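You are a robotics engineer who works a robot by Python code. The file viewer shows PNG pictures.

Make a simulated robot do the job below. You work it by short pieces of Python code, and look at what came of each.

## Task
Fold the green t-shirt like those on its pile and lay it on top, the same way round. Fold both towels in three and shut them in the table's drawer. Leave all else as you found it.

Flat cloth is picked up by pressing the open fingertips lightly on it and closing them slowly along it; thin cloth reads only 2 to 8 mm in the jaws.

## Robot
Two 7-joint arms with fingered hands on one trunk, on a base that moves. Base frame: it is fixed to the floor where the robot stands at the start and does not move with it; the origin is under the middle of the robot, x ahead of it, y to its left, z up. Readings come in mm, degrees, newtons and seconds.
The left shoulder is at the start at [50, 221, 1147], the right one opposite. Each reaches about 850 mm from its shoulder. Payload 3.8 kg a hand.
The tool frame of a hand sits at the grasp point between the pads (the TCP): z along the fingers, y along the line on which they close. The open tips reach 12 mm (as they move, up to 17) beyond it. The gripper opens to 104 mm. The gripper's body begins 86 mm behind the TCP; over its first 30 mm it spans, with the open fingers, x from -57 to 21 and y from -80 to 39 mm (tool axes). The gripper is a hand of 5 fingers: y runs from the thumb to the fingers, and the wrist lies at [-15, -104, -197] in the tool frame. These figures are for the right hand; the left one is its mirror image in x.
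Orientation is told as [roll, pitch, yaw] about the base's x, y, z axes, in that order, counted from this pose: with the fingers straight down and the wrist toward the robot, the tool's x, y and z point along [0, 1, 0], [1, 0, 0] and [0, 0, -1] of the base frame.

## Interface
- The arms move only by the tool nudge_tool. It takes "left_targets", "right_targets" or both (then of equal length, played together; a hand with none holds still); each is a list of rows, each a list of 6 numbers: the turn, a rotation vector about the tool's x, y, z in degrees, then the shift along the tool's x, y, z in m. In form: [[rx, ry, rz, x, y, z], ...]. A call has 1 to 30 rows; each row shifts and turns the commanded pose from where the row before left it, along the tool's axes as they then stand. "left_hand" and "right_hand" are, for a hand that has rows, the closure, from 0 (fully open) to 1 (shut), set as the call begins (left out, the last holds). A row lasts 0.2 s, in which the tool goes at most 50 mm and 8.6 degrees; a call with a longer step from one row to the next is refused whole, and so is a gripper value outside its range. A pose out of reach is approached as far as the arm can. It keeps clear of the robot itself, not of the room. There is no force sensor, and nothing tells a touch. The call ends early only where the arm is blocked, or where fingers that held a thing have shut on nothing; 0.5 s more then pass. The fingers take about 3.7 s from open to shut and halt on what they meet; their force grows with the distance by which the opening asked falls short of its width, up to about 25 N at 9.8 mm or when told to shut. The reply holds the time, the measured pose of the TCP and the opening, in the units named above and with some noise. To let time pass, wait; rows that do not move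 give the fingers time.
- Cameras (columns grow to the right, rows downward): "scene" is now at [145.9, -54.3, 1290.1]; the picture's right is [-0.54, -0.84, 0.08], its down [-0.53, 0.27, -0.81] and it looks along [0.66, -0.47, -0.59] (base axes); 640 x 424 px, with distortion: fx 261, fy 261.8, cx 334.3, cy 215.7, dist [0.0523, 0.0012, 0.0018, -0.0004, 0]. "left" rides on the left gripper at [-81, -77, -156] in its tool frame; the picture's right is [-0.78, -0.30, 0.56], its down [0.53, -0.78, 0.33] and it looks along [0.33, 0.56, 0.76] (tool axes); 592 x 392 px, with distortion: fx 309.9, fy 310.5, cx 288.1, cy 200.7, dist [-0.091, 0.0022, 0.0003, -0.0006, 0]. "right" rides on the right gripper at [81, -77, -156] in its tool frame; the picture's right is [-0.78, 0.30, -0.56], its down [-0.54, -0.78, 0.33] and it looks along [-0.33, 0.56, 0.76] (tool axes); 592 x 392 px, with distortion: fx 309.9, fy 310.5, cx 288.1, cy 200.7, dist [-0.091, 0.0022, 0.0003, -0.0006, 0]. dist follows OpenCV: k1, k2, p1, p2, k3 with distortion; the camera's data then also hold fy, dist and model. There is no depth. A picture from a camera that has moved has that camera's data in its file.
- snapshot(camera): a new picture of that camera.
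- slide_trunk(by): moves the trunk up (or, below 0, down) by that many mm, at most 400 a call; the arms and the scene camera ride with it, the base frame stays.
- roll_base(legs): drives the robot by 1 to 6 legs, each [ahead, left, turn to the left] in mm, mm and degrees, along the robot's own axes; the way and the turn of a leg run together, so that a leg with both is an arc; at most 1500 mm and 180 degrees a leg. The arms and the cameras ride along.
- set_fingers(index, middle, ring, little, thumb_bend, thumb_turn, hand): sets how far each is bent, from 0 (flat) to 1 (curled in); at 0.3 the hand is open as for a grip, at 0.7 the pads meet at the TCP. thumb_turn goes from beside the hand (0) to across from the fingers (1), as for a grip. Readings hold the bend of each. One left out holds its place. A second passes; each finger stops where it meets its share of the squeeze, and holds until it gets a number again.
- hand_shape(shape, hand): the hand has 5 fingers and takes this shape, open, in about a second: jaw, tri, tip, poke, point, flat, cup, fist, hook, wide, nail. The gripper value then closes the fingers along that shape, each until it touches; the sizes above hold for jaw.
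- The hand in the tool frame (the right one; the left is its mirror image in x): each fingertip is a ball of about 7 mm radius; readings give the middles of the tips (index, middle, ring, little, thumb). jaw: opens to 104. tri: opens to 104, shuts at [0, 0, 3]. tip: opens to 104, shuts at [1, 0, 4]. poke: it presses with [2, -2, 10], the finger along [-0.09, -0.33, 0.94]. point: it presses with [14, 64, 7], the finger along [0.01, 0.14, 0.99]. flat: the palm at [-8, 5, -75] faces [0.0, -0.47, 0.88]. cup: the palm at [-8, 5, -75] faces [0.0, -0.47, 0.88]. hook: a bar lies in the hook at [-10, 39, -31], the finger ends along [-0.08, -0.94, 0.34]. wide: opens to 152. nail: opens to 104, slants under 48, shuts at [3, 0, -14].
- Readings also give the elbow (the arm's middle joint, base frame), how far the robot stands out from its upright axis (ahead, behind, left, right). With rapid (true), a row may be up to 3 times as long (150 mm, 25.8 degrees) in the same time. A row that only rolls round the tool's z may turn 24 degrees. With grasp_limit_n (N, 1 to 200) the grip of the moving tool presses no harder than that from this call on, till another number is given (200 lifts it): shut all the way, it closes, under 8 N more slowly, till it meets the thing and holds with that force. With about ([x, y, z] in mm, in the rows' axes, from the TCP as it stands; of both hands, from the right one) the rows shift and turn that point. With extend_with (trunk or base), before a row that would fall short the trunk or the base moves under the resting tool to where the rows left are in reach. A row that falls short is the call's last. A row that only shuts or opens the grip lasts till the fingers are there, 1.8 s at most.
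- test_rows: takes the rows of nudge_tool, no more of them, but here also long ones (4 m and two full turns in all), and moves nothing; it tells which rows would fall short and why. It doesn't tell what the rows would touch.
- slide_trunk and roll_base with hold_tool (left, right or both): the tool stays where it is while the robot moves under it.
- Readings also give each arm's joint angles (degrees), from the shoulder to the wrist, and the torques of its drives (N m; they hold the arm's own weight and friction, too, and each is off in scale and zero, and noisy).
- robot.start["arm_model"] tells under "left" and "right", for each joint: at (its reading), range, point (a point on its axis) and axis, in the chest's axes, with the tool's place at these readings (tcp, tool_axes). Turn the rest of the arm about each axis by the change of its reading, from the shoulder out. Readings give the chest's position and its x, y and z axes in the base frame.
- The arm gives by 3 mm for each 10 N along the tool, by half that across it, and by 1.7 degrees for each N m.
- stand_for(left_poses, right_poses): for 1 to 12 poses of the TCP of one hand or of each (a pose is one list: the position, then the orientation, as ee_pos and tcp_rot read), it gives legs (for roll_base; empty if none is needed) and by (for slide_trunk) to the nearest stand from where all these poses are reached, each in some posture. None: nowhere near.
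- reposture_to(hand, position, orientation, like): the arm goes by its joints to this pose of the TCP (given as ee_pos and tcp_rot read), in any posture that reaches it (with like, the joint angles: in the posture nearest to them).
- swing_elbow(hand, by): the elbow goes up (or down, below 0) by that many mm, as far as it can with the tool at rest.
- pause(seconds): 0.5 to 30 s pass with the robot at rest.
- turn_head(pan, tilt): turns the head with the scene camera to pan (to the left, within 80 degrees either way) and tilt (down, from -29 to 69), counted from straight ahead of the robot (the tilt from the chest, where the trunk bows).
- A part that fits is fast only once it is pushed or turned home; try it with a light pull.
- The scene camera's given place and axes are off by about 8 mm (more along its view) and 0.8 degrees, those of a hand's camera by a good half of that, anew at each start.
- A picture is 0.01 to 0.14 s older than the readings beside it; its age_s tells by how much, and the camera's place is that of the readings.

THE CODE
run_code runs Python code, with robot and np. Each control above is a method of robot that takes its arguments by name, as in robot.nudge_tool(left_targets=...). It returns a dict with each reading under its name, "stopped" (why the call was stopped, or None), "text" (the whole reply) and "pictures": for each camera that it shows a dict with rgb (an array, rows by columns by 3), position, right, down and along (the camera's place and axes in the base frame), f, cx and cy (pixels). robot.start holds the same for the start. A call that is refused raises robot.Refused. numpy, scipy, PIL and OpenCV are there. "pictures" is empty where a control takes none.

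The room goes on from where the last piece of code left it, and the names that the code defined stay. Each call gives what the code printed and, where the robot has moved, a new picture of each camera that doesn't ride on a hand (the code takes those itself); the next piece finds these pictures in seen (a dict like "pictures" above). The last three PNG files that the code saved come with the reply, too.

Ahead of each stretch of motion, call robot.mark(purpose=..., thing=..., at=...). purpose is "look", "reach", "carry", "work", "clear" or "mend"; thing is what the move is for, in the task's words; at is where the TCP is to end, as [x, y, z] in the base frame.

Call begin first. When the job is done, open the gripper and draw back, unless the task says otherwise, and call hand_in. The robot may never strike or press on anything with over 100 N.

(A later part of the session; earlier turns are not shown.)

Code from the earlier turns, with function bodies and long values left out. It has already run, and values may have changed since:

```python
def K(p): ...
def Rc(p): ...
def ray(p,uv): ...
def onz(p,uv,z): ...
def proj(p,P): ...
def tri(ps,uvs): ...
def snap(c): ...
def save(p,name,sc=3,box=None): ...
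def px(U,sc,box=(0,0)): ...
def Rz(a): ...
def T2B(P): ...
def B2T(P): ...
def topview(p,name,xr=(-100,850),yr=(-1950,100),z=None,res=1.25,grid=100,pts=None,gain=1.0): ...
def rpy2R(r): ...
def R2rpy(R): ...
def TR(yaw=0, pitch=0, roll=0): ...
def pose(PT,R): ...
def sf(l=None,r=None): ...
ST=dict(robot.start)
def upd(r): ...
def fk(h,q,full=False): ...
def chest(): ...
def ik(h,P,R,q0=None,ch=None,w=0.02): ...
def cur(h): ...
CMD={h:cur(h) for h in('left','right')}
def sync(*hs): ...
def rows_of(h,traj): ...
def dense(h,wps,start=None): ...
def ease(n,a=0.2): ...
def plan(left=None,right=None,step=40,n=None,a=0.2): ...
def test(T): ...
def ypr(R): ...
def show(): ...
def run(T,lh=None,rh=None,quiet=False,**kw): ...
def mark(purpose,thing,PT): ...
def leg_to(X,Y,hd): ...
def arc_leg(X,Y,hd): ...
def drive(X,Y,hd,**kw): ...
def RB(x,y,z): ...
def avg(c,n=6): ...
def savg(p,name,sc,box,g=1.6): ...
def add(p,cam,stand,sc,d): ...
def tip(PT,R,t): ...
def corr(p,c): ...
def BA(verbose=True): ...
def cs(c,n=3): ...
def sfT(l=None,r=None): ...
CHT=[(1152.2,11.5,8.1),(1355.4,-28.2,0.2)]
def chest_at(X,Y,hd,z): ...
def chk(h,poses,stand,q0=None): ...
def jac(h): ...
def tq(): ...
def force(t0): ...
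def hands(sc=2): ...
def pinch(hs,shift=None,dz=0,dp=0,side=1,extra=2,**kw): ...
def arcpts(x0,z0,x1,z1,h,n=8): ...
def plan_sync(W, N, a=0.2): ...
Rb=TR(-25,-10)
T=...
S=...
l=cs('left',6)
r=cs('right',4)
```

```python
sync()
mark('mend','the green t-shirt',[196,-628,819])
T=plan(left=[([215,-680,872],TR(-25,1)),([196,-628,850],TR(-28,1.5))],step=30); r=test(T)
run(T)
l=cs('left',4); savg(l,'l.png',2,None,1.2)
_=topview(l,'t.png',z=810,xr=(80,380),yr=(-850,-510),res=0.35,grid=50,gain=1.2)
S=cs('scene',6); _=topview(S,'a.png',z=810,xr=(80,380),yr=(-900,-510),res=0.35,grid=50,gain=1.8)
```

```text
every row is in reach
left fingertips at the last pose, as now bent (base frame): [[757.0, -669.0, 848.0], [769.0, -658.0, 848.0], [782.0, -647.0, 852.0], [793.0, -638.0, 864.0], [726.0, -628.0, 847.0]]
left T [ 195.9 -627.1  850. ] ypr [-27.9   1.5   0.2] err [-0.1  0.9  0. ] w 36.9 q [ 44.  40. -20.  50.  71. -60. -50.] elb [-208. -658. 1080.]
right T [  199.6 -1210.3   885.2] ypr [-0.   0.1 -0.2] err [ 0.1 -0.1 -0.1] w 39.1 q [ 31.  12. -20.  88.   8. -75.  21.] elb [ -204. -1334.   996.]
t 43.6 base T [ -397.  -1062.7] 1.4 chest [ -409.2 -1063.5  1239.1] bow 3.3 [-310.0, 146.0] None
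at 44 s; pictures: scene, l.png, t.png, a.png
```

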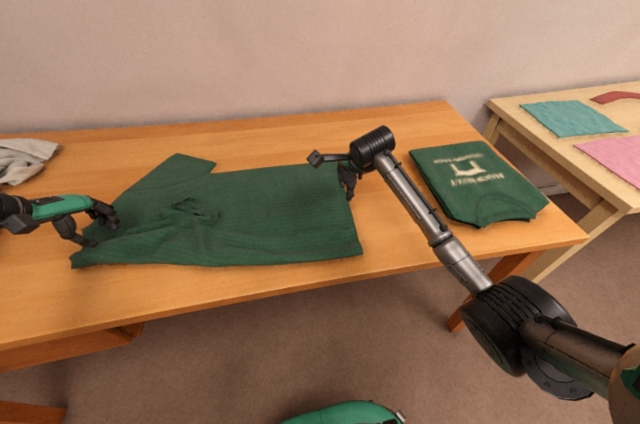

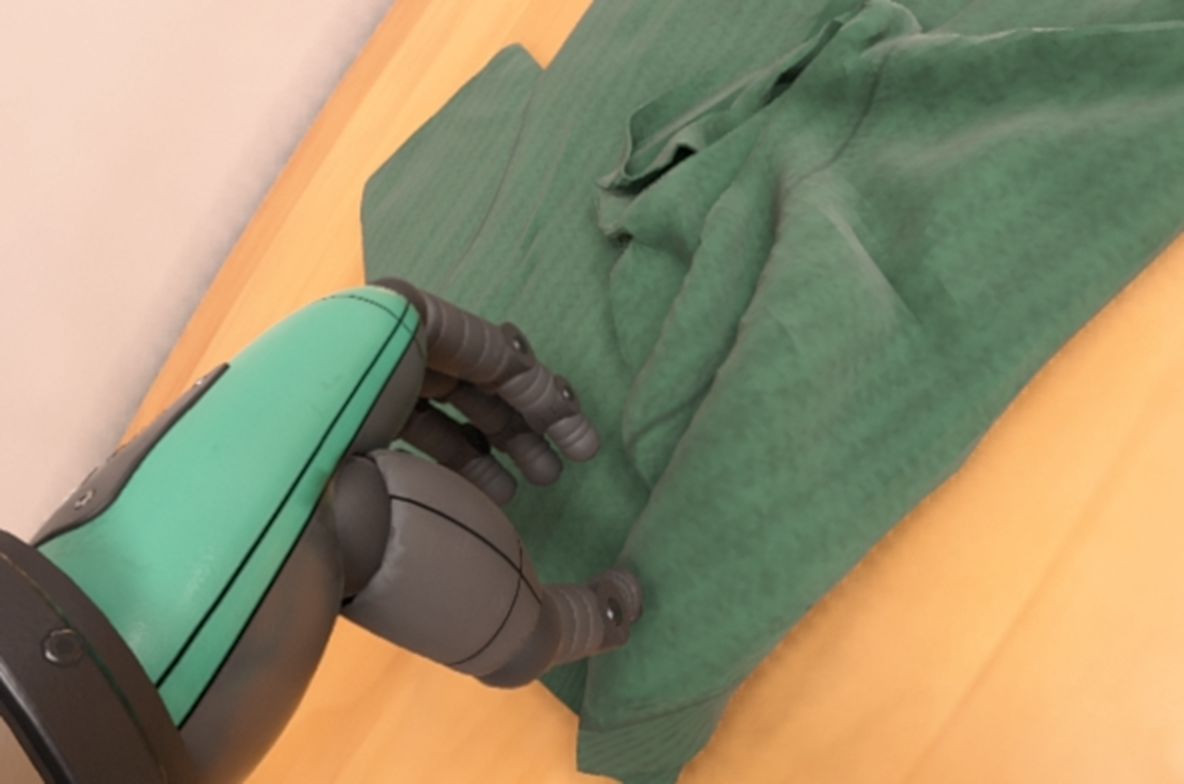

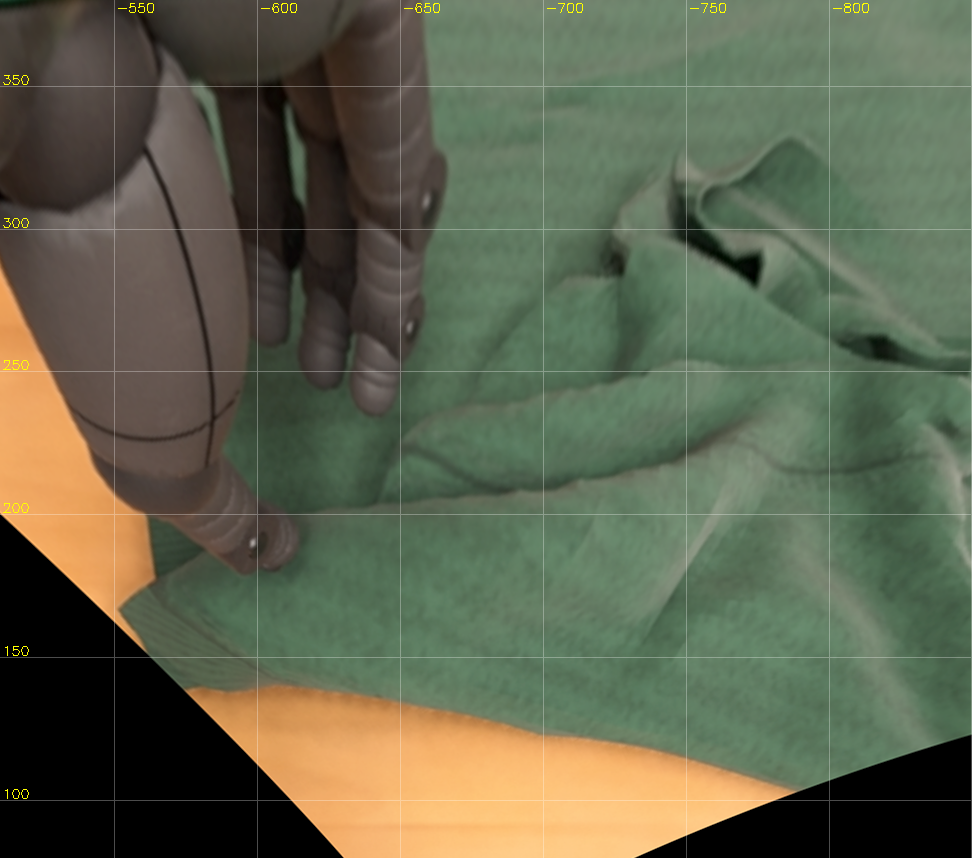

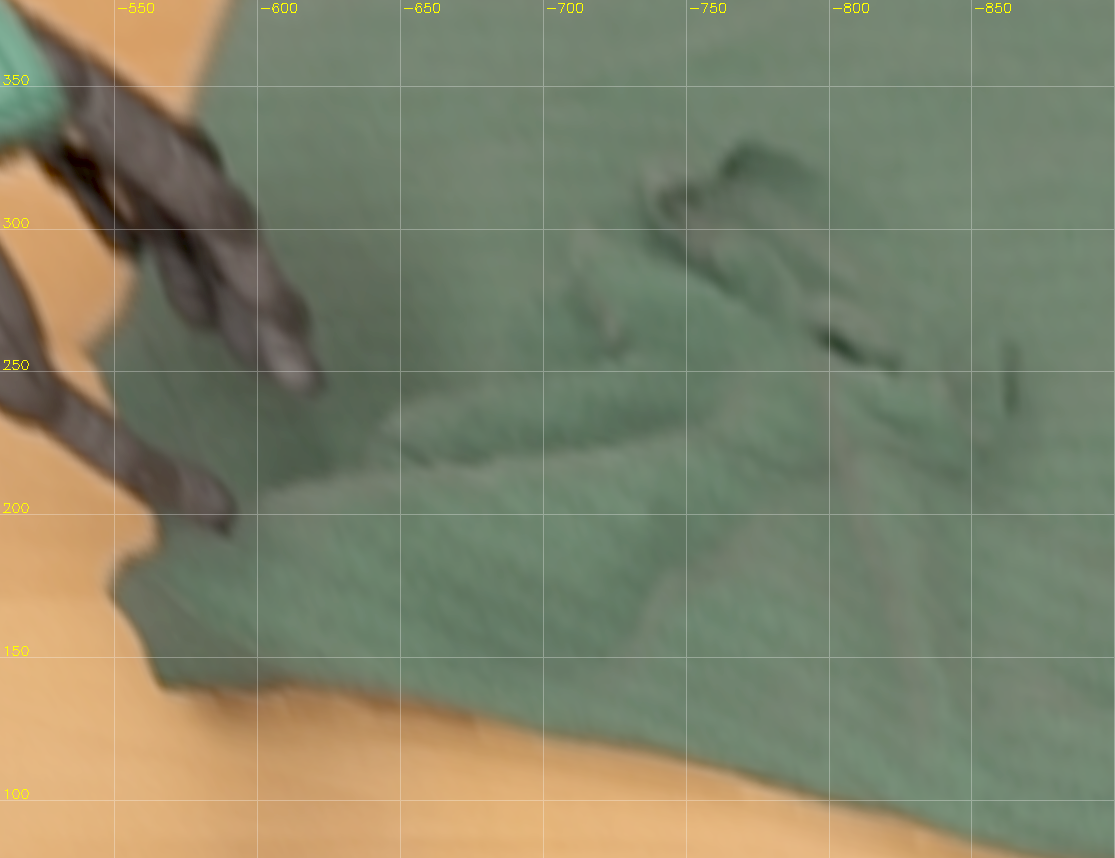

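```python
T=plan(left=[([193,-625,819.5],TR(-18,1.5))],step=12,a=0.4); run(T,quiet=True)
pinch(['left'],shift=0,quiet=True)
T=plan(left=[([190,-624,835],TR(-18,1.5)),([165,-617,862],TR(-14,1.5))],step=14); run(T)
print(ST['left_fingertips'])
l=cs('left',3); savg(l,'l.png',2,None,1.2)
S=cs('scene',4); _=topview(S,'t.png',z=805,xr=(-100,650),yr=(-1350,-400),res=0.8,grid=50,gain=1.5)
```

```text
left T [ 164.5 -616.4  862.7] ypr [-14.1   1.5   0.4] err [-0.5  0.6  0.7] w 0.0 q [ 31.  50. -20.  70.  66. -54. -23.] elb [-264. -624. 1075.]
right T [  199.4 -1210.2   885.4] ypr [-0.   0.1 -0.2] err [-0.1  0.1  0.1] w 39.1 q [ 31.  12. -20.  88.   8. -75.  21.] elb [ -204. -1334.   996.]
t 50.1 base T [ -397.1 -1062.7] 1.4 chest [ -409.5 -1063.4  1238.9] bow 3.3 [-310.0, 146.0] None
[[-7.0, 6.8, 4.5], [9.8, -1.0, 4.9], [27.7, 0.0, 0.8], [41.6, 2.2, -12.2], [1.2, -1.8, 3.2]]
at 50 s; pictures: scene, l.png, t.png
```

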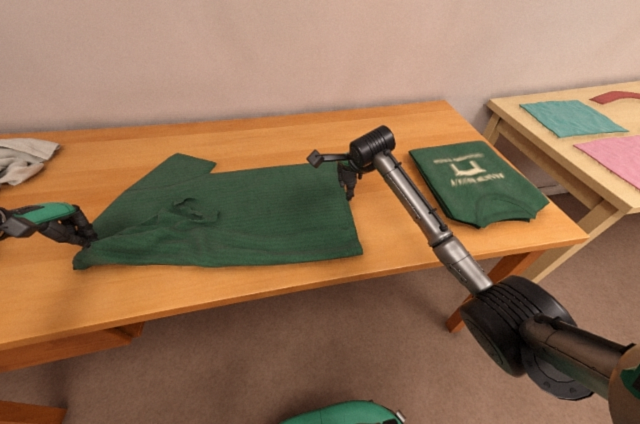

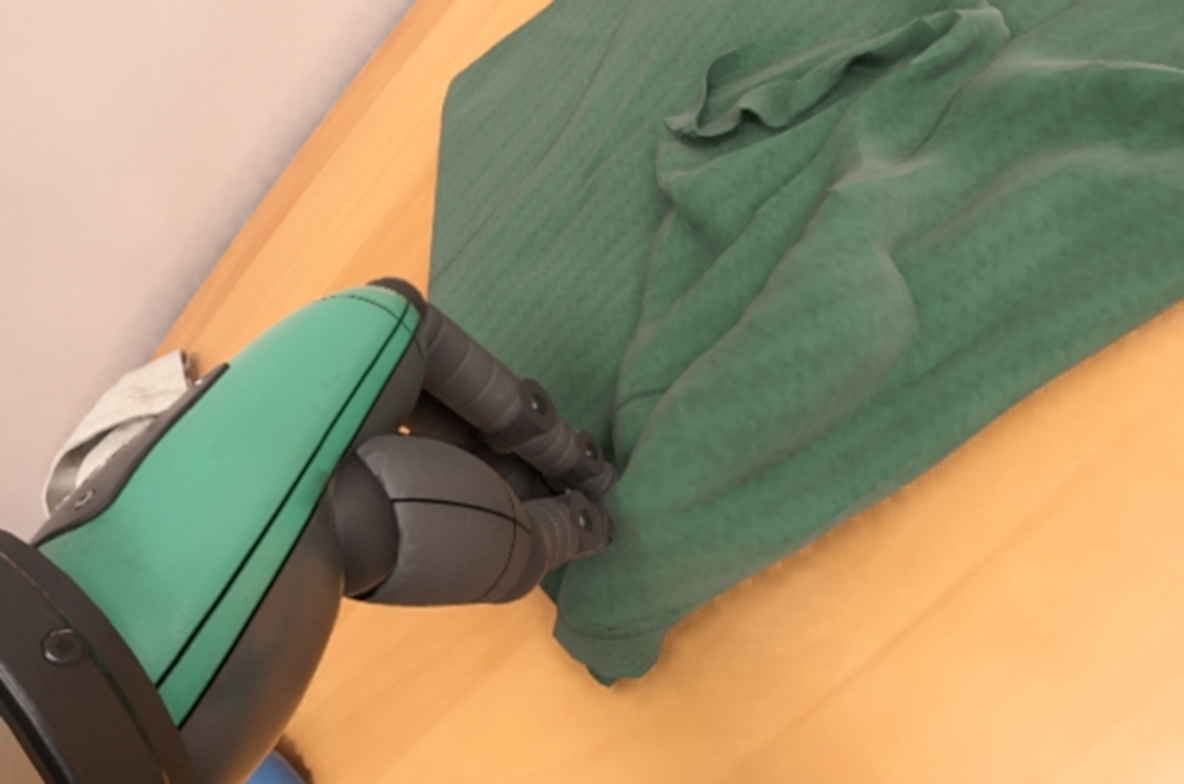

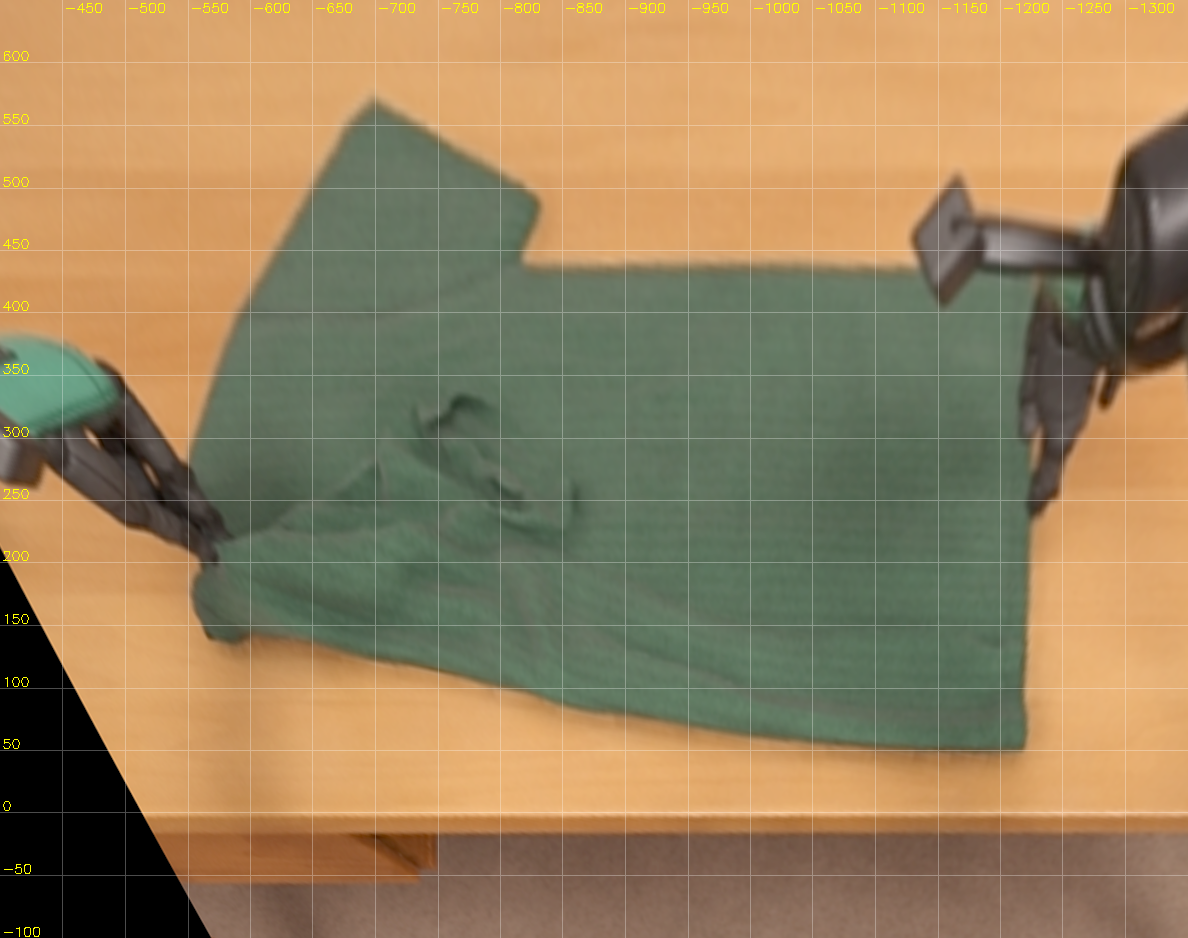

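```python
sync('left')
mark('mend','the green t-shirt',[62,-566,832])
T=plan(left=[([130,-600,880],TR(-10,4)),([90,-578,866],TR(-6,7)),([62,-566,834],TR(-4,10))],step=18); run(T)
l=cs('left',3); savg(l,'l.png',2,None,1.2)
S=cs('scene',4); _=topview(S,'t.png',z=805,xr=(-100,650),yr=(-1350,-400),res=0.8,grid=50,gain=1.5)
```

```text
left T [  62.2 -566.4  833.9] ypr [-3.9  9.7 -0.3] err [ 0.2 -0.4 -0.1] w 0.0 q [-12.  62.   2.  90.  73. -31. -13.] elb [-387. -583. 1100.]
right T [  199.5 -1210.4   885.1] ypr [-0.   0.1 -0.2] err [ 0.  -0.1 -0.2] w 39.1 q [ 31.  12. -20.  88.   8. -75.  21.] elb [ -204. -1334.   997.]
t 52.5 base T [ -397.  -1062.7] 1.4 chest [ -409.3 -1063.5  1239.4] bow 3.3 [-310.0, 146.0] None
at 53 s; pictures: scene, l.png, t.png
```

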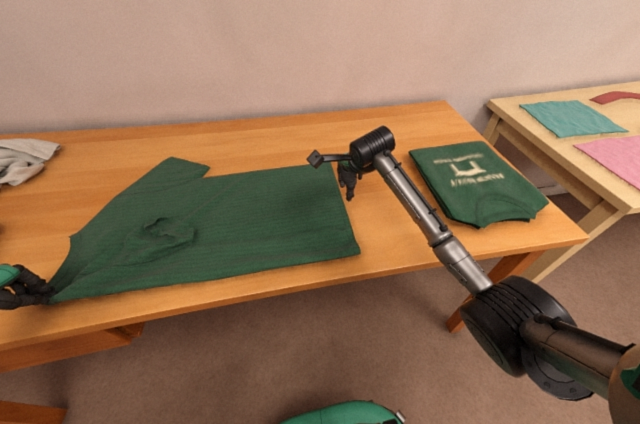

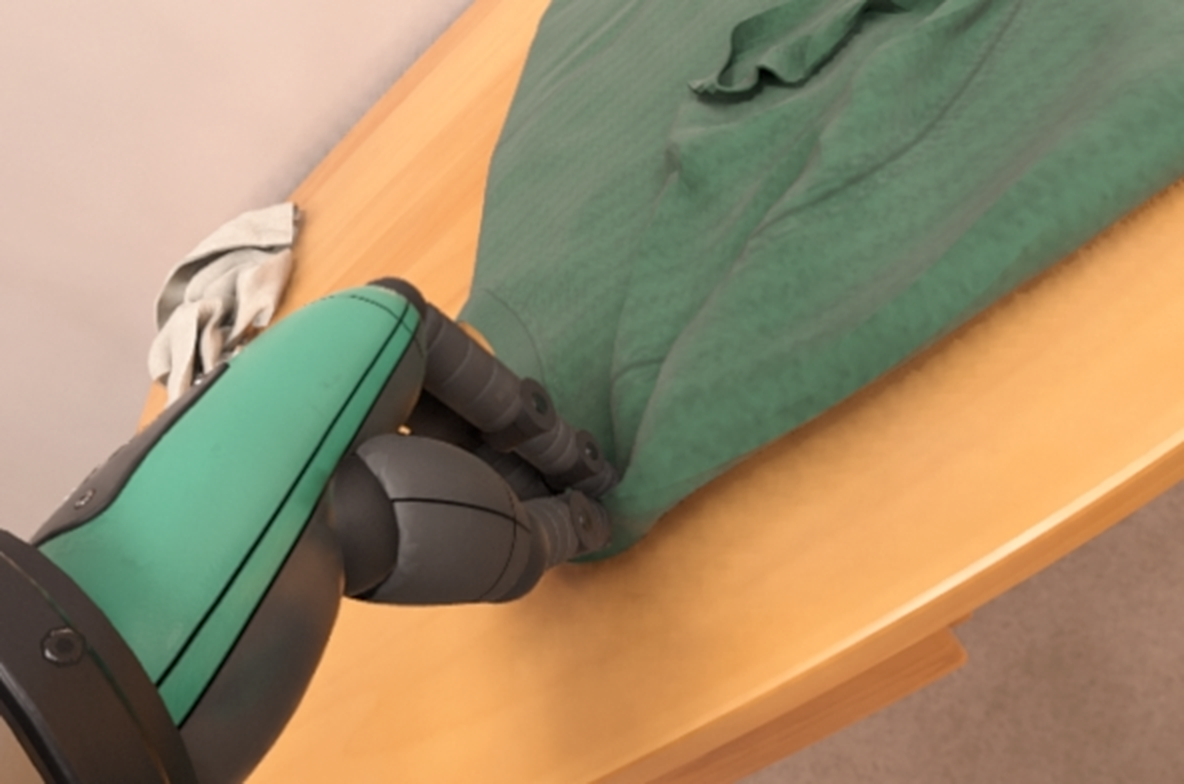

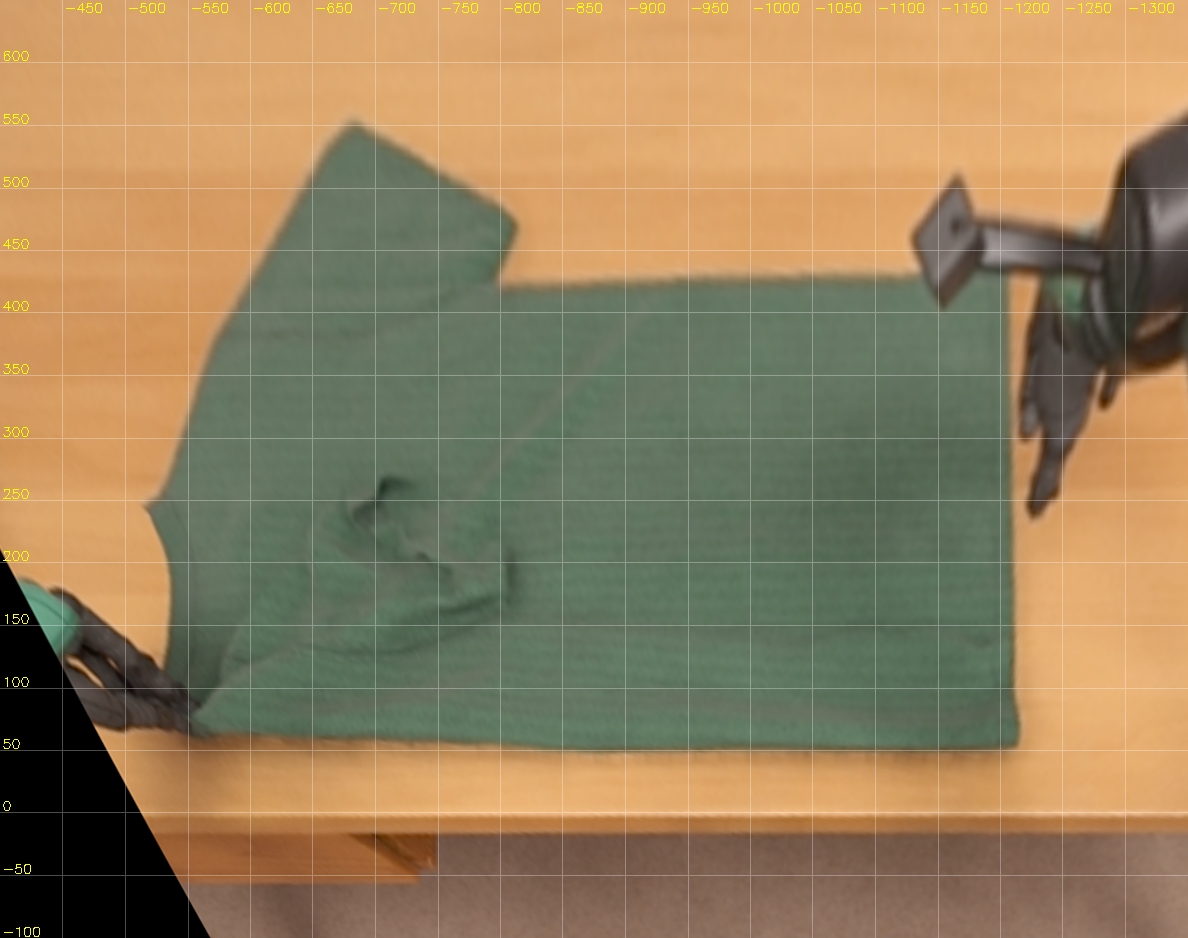

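```python
sync('left')
mark('clear','the green t-shirt',[40,-570,880])
P=CMD['left'][0]
T={'left':[(P+[-2,0,-5],TR(-4,8)),(P+[-4,0,-9],TR(-4,5))]}; run(T,quiet=True)
P=CMD['left'][0]
T={'left':[(P+[-14*(i+1)/6,0,3*(i+1)/6],TR(-4,5-4*(i+1)/6)) for i in range(6)]+[(P+[-14,0,12],TR(-4,1)),(P+[-12,0,30],TR(-4,1)),(P+[-5,0,50],TR(-4,1)),(P+[0,0,60],TR(-4,1))]}
run(T,lh=0.65)
l=cs('left',3); savg(l,'l.png',2,None,1.2)
S=cs('scene',4); _=topview(S,'t.png',z=805,xr=(-100,650),yr=(-1350,-400),res=0.8,grid=50,gain=1.5)
_=topview(l,'a.png',z=810,xr=(0,330),yr=(-850,-480),res=0.35,grid=50,gain=1.2)
```

```text
left T [  58.3 -566.3  886. ] ypr [-3.9  1.2  0.3] err [0.1 0.2 1.1] w 37.2 q [ -9.  70.   4.  94.  72. -44.  -4.] elb [-373. -566. 1137.]
right T [  199.6 -1210.2   885.2] ypr [-0.   0.1 -0.2] err [ 0.1  0.  -0.1] w 39.1 q [ 31.  12. -20.  88.   8. -75.  21.] elb [ -204. -1334.   997.]
t 56.2 base T [ -397.  -1062.7] 1.4 chest [ -409.4 -1063.5  1239.4] bow 3.3 [-310.0, 146.0] None
at 56 s; pictures: scene, l.png, t.png, a.png
```

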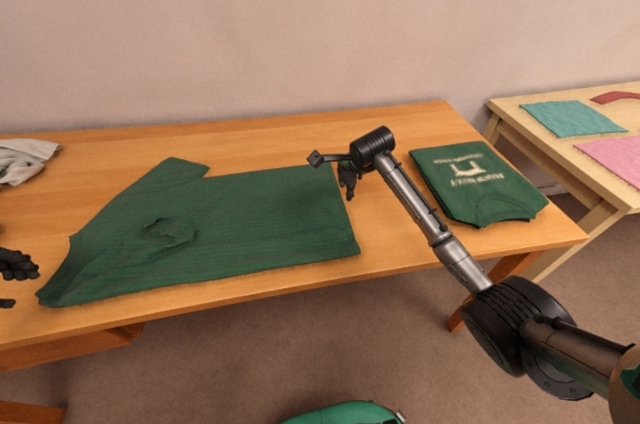

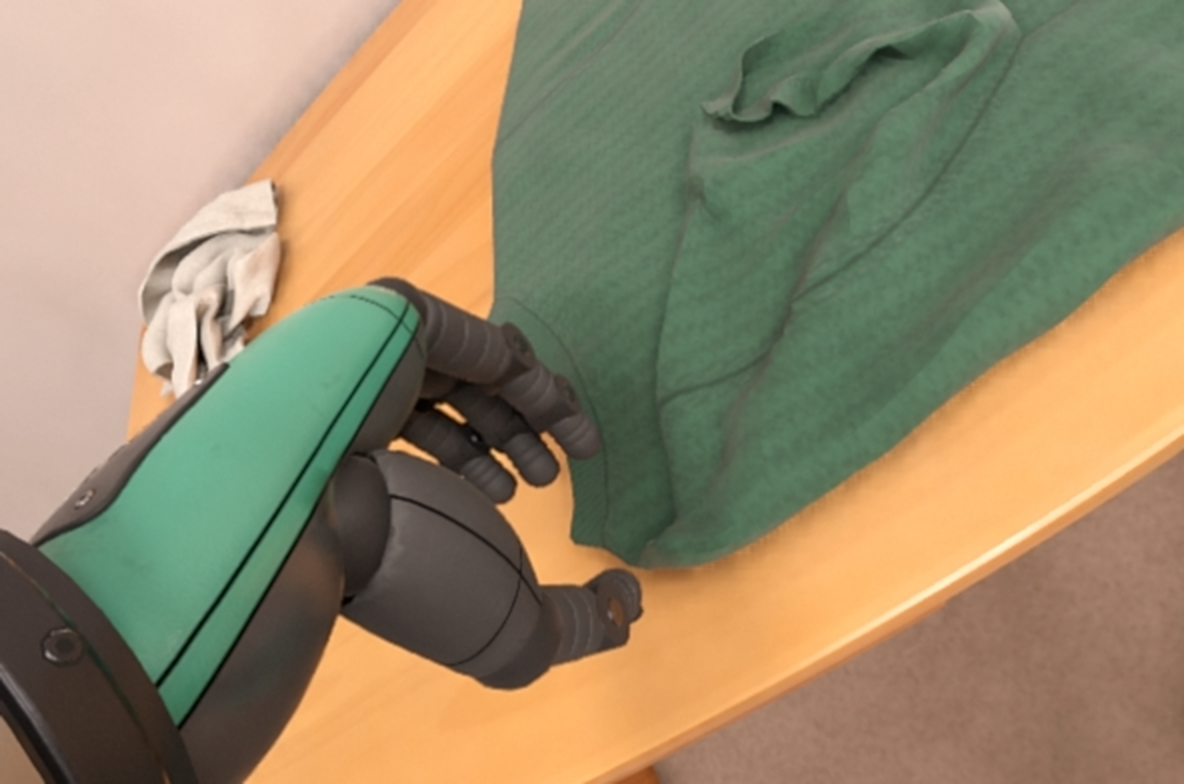

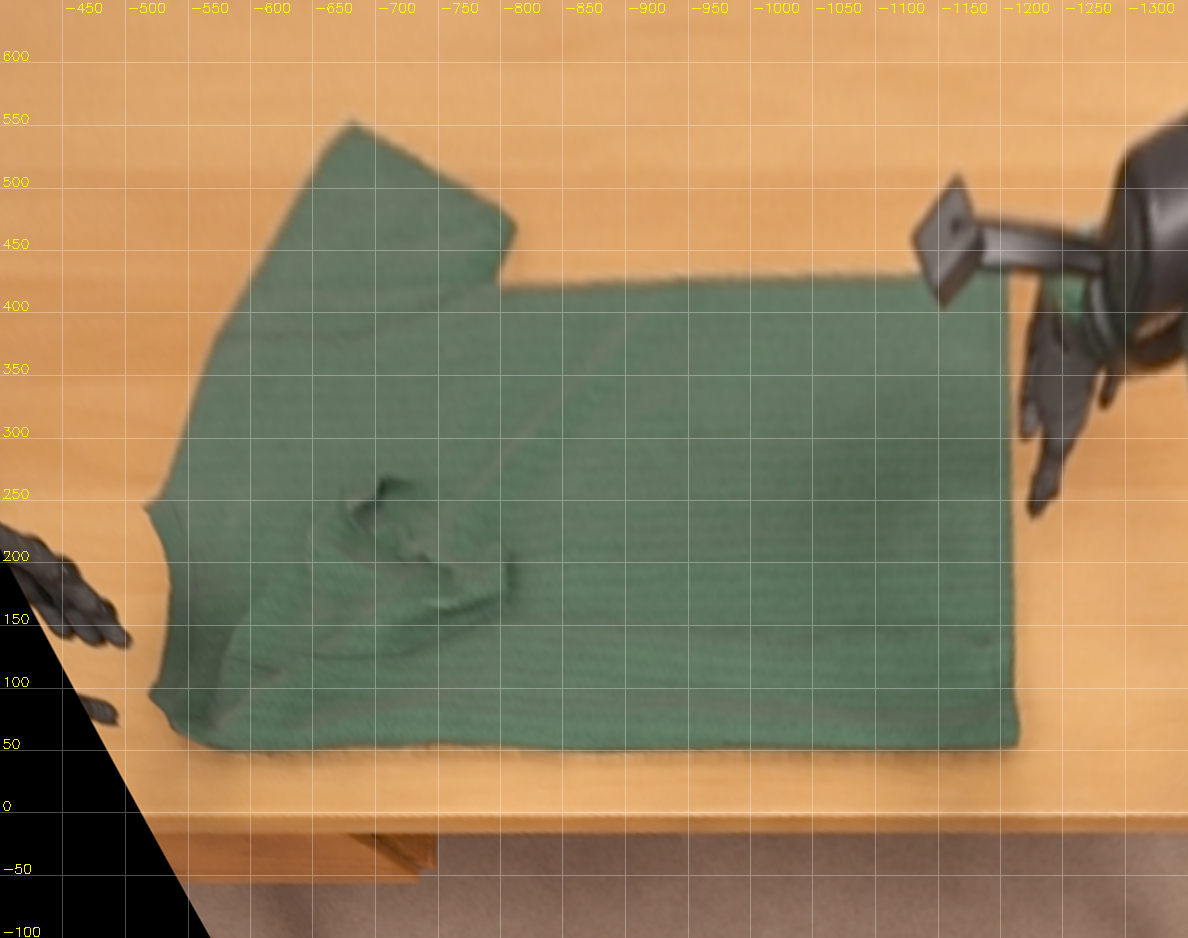

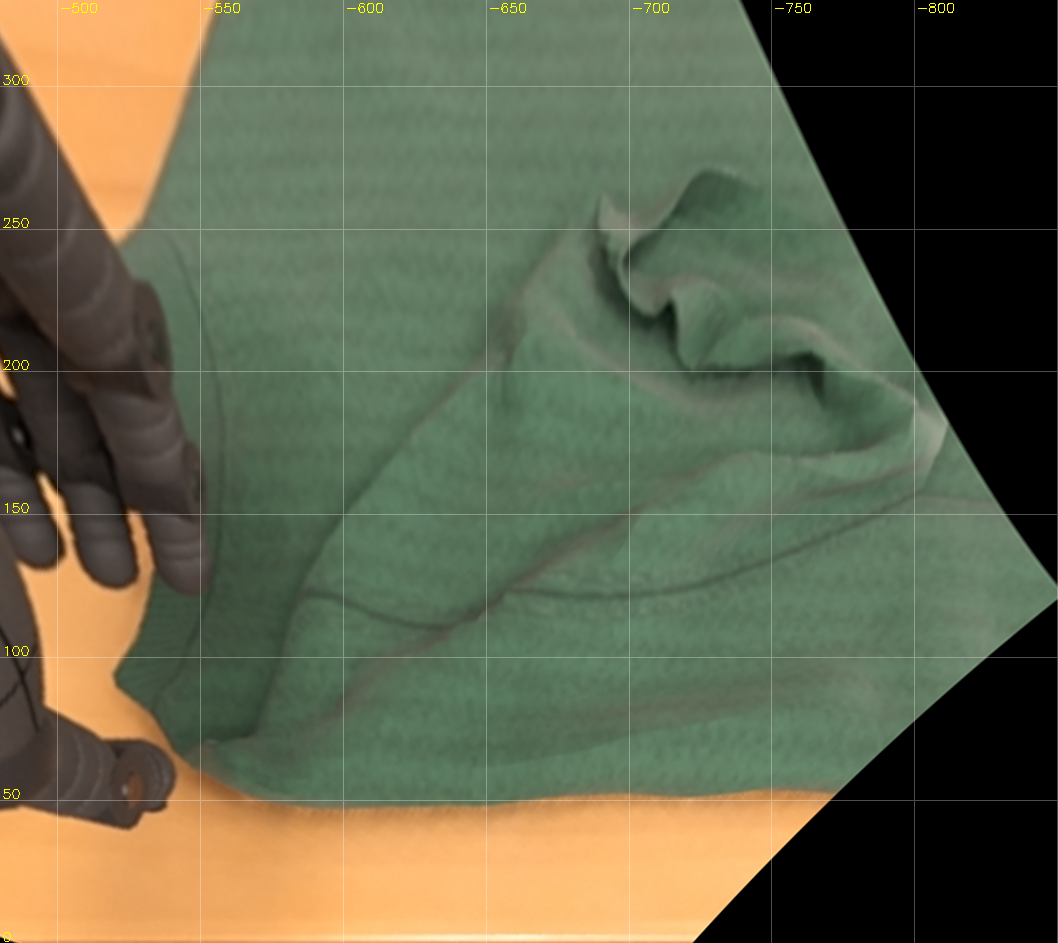

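```python
sync()
mark('mend','the green t-shirt',[36,-640,826])
Rb=TR(0,-15)   # finger tips 23 mm ahead of the TCP and 17.4 mm below it
T=plan(left=[([76,-625,872],TR(0,-10)),([80,-640,845],Rb)],right=[([110,-1000,885],TR(0,-10)),([80,-925,845],Rb)],step=40); r=test(T)
run(T,quiet=True)
T=plan_sync({'left':[([80,-640,826.3],Rb),([74,-640,826],Rb),([38,-640,826],Rb),([36,-640,835],Rb),([45,-645,880],TR(0,-8))],
 'right':[([80,-925,826.3],Rb),([76,-925,826],Rb),([54,-925,826],Rb),([53,-925,835],Rb),([62,-935,880],TR(0,-8))]},14,a=0.1)
run(T)
S=cs('scene',4); _=topview(S,'t.png',z=805,xr=(-100,650),yr=(-1350,-400),res=0.8,grid=50,gain=1.5)
l=cs('left',3); savg(l,'l.png',2,None,1.2); r=cs('right',3); savg(r,'r.png',2,None,1.2)
```

```text
every row is in reach
left fingertips at the last pose, as now bent (base frame): [[651.0, -635.0, 834.0], [656.0, -618.0, 835.0], [663.0, -603.0, 838.0], [672.0, -590.0, 849.0], [605.0, -613.0, 849.0]]
right fingertips at the last pose, as now bent (base frame): [[562.0, -892.0, 836.0], [558.0, -908.0, 837.0], [553.0, -924.0, 839.0], [552.0, -939.0, 851.0], [513.0, -881.0, 851.0]]
left T [  44.6 -645.   879.5] ypr [-0.2 -7.9 -0.3] err [-0.4 -0.  -0.5] w 37.2 q [  2.  70. -10. 104.  59. -57.  18.] elb [-354. -570. 1129.]
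right T [  62.9 -934.7  880.9] ypr [-0.  -7.9  0.1] err [0.9 0.3 0.9] w 39.1 q [ 61.   3. -78.  82.  28. -87.  76.] elb [ -115. -1263.  1084.]
t 61.3 base T [ -397.  -1062.7] 1.4 chest [ -409.3 -1063.4  1238.8] bow 3.3 [-310.0, 146.0] None
at 61 s; pictures: scene, t.png, l.png, r.png
```

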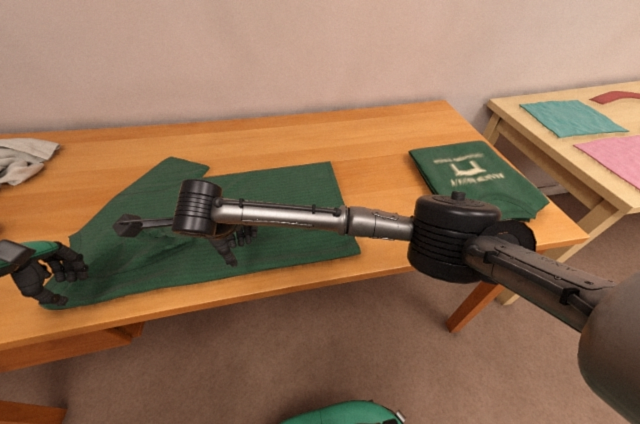

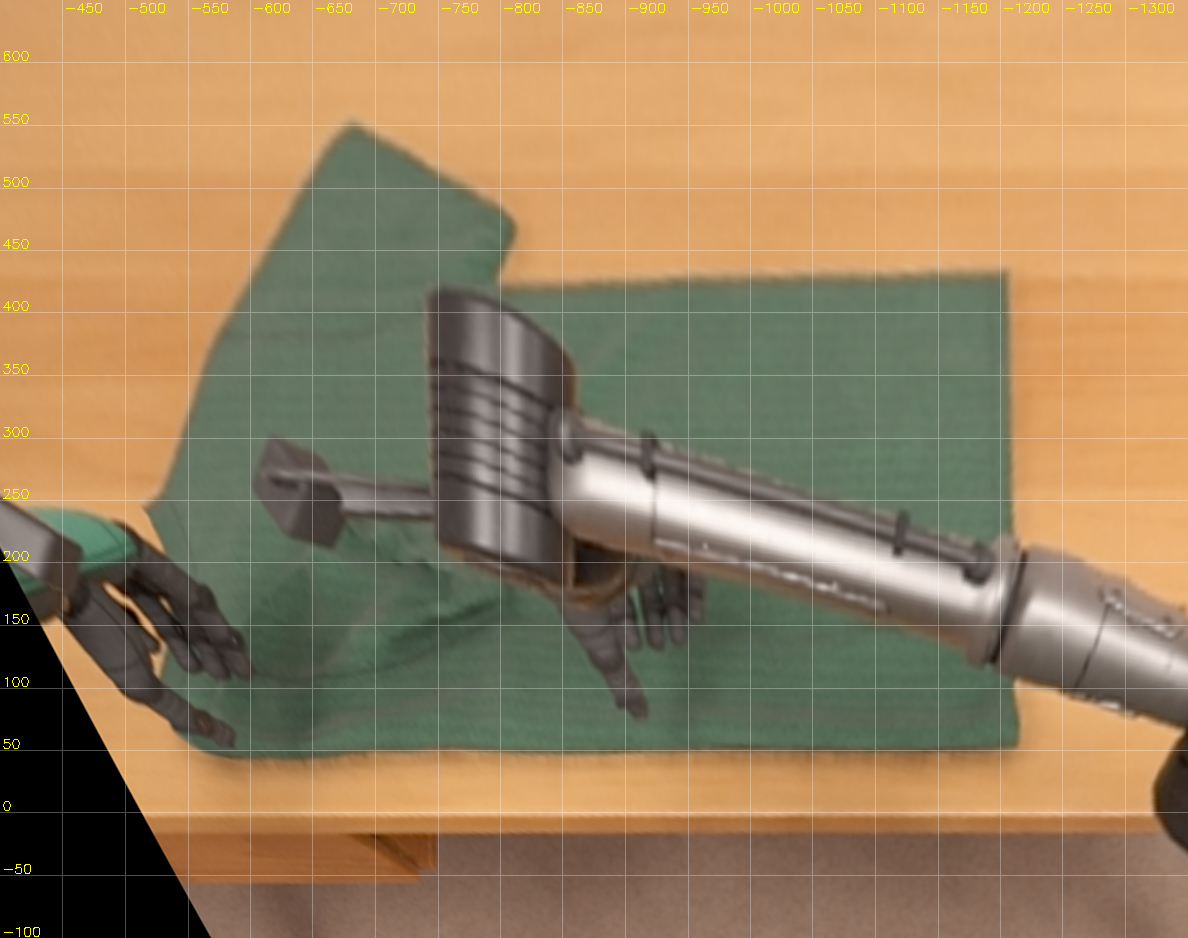

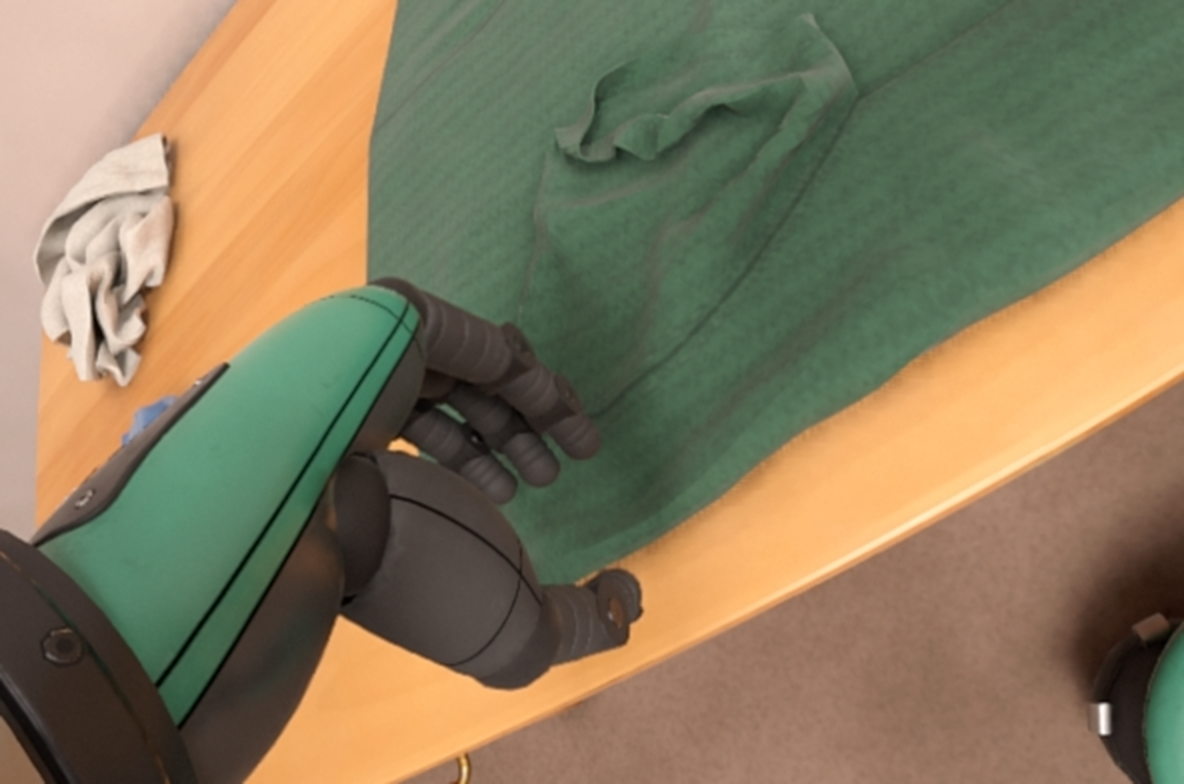

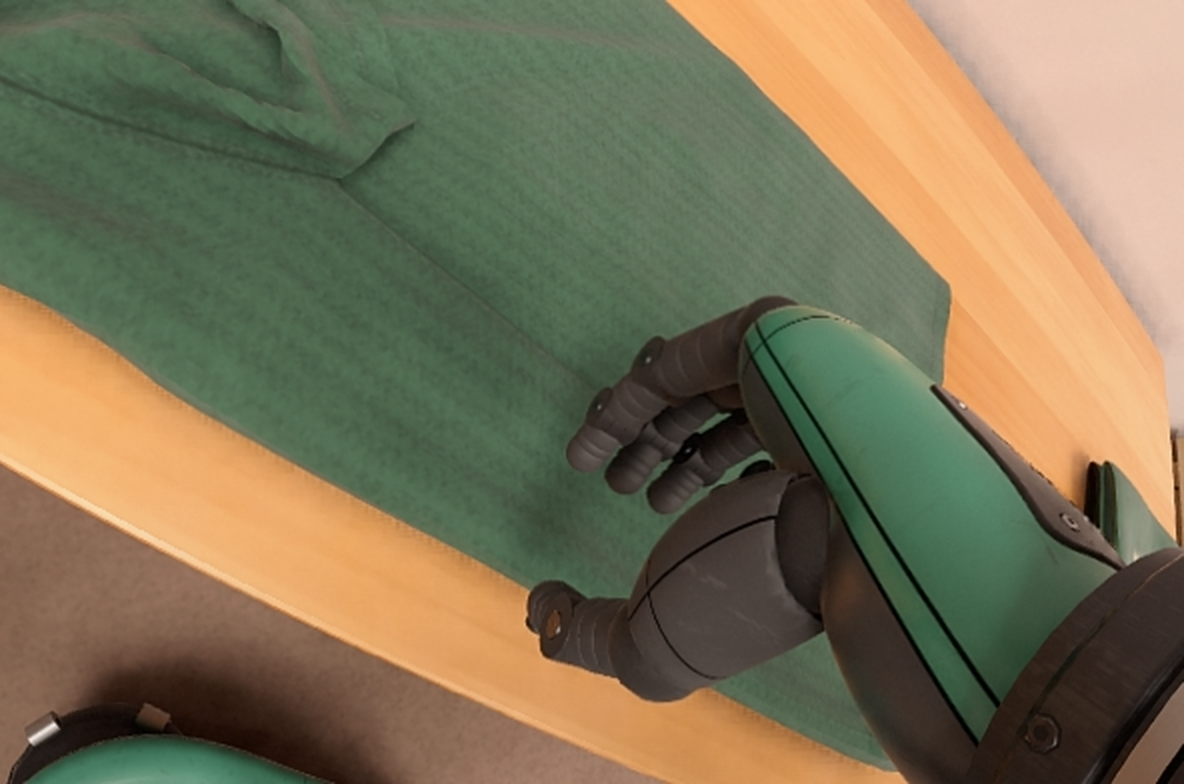

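```python
sync()
mark('reach','the green t-shirt',[520,-688,815])
T=plan(left=[(RB(690,247,1005),TR(1.4,3))],right=[(RB(590,-247,1005),TR(1.4,1.5))],step=42); r=test(T)
run(T,lh=0.73,rh=0.73,quiet=True)
upd(robot.slide_trunk(by=-120)); sync(); show()
print(ST['stands out'])
S=cs('scene',3); save(S,'a.png',2)
for z in (800,600,300): print(z,B2T(onz(S,[[330,423]],z)))
```

```text
every row is in reach
left fingertips at the last pose, as now bent (base frame): [[798.0, -852.0, 1002.0], [802.0, -836.0, 1003.0], [808.0, -820.0, 1006.0], [814.0, -806.0, 1018.0], [750.0, -831.0, 1000.0]]
right fingertips at the last pose, as now bent (base frame): [[555.0, -1281.0, 1001.0], [551.0, -1298.0, 1002.0], [546.0, -1313.0, 1004.0], [543.0, -1328.0, 1017.0], [504.0, -1271.0, 1001.0]]
left T [ 287.8 -798.9  886.8] ypr [ 1.5  3.1 -0. ] err [0. 0. 0.] w 29.3 q [ 58.  24. -20.  80.  25. -80.  14.] elb [-122. -727.  944.]
right T [  198.2 -1295.6   886.3] ypr [ 1.6  1.7 -0. ] err [0. 0. 0.] w 28.5 q [ 53.  49. -34. 107.  42. -80.  35.] elb [ -168. -1489.   971.]
t 65.8 base T [ -397.  -1062.7] 1.4 chest [ -372.8 -1063.   1114.5] bow 10.7 [-190.0, 266.0] None
[750.0, 350.0, 400.0, 510.0]
800 [[ -260.1 -1082.6   800. ]]
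600 [[ -271.8 -1084.2   600. ]]
300 [[ -289.4 -1086.7   300. ]]
at 66 s; pictures: scene, a.png
```

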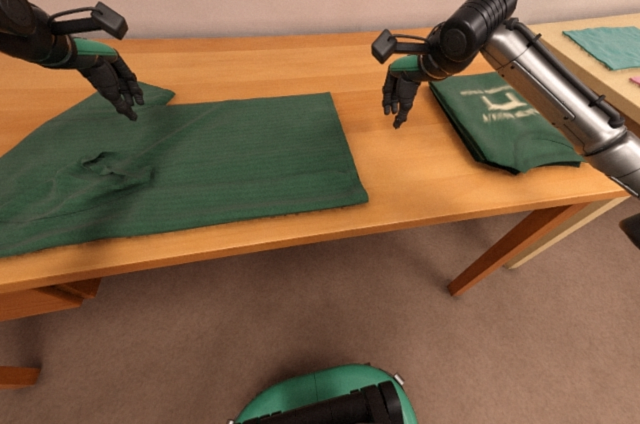

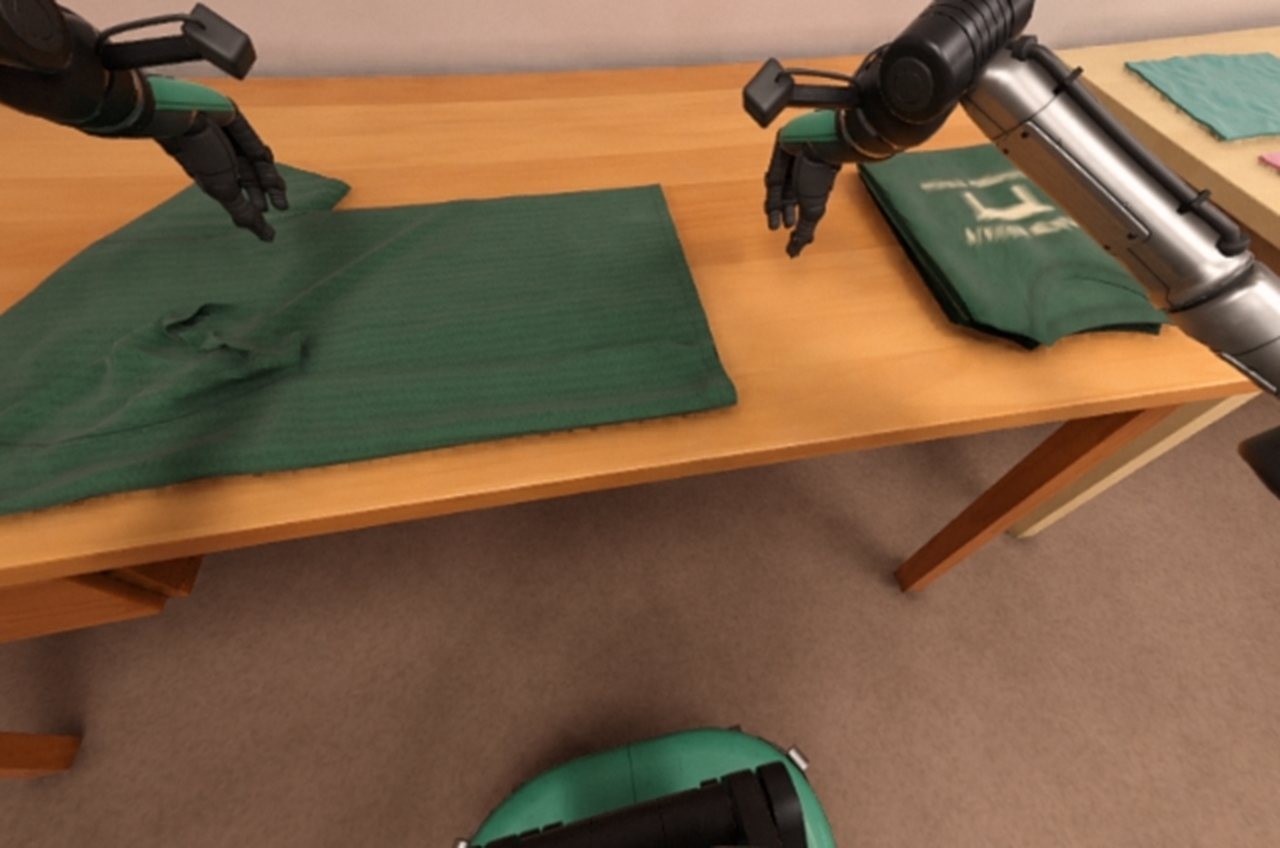

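```python
CHT.append((1114.5,24.2,10.7))
for z in (700,550,400): print(z,B2T(onz(S,[[340,393]],z)))
drive(-222,-935,1.4)
T=plan(left=[([520,-688,858],TR(0,1))],right=[([407,-1182,858],TR(0,1))],step=25); r=test(T)
if 'every row' in r['text']: run(T)
l=cs('left',3); r=cs('right',3); S=cs('scene',3)
_=topview(l,'l.png',z=803.5,xr=(400,620),yr=(-850,-600),res=0.3,grid=20,gain=1.2)
_=topview(r,'r.png',z=803.5,xr=(300,520),yr=(-1280,-1030),res=0.3,grid=20,gain=1.2)
_=topview(S,'t.png',z=805,xr=(-100,650),yr=(-1350,-400),res=0.8,grid=50,gain=1.5)
```

```text
700 [[ -234.  -1105.3   700. ]]
550 [[ -233.3 -1113.    550. ]]
400 [[ -232.7 -1120.8   400. ]]
left T [ 462.1 -669.4  883.9] ypr [ 1.7  2.9 -0.1] err [0. 0. 0.] w 29.3 q [ 58.  24. -20.  80.  25. -79.  14.] elb [  51. -599.  943.]
right T [  373.9 -1166.3   883.5] ypr [1.8 1.5 0. ] err [0. 0. 0.] w 28.5 q [ 53.  49. -34. 106.  42. -80.  35.] elb [    7. -1360.   971.]
t 68.4 base T [-220.9 -936.9] 1.6 chest [-197.2 -934.7 1114.5] bow 10.8 [-189.0, 267.0] None
every row is in reach
left fingertips at the last pose, as now bent (base frame): [[1048.0, -822.0, 855.0], [1054.0, -806.0, 856.0], [1060.0, -791.0, 859.0], [1067.0, -777.0, 871.0], [1009.0, -803.0, 856.0]]
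right fingertips at the last pose, as now bent (base frame): [[785.0, -1241.0, 855.0], [779.0, -1257.0, 855.0], [775.0, -1273.0, 859.0], [771.0, -1288.0, 871.0], [742.0, -1233.0, 855.0]]
left T [ 519.8 -688.2  859.1] ypr [0.1 1.1 0. ] err [-0.2 -0.2  1.1] w 29.3 q [ 69.  15. -24.  54.  24. -70.   9.] elb [  92. -641.  982.]
right T [  406.2 -1181.9   858.6] ypr [-0.1  1.   0.1] err [-0.8  0.1  0.6] w 28.5 q [ 54.  45. -36.  97.  40. -76.  32.] elb [   18. -1346.   966.]
t 69.6 base T [-220.9 -936.9] 1.6 chest [-197.6 -934.8 1114.3] bow 10.7 [-189.0, 267.0] None
at 70 s; pictures: scene, l.png, r.png, t.png
```

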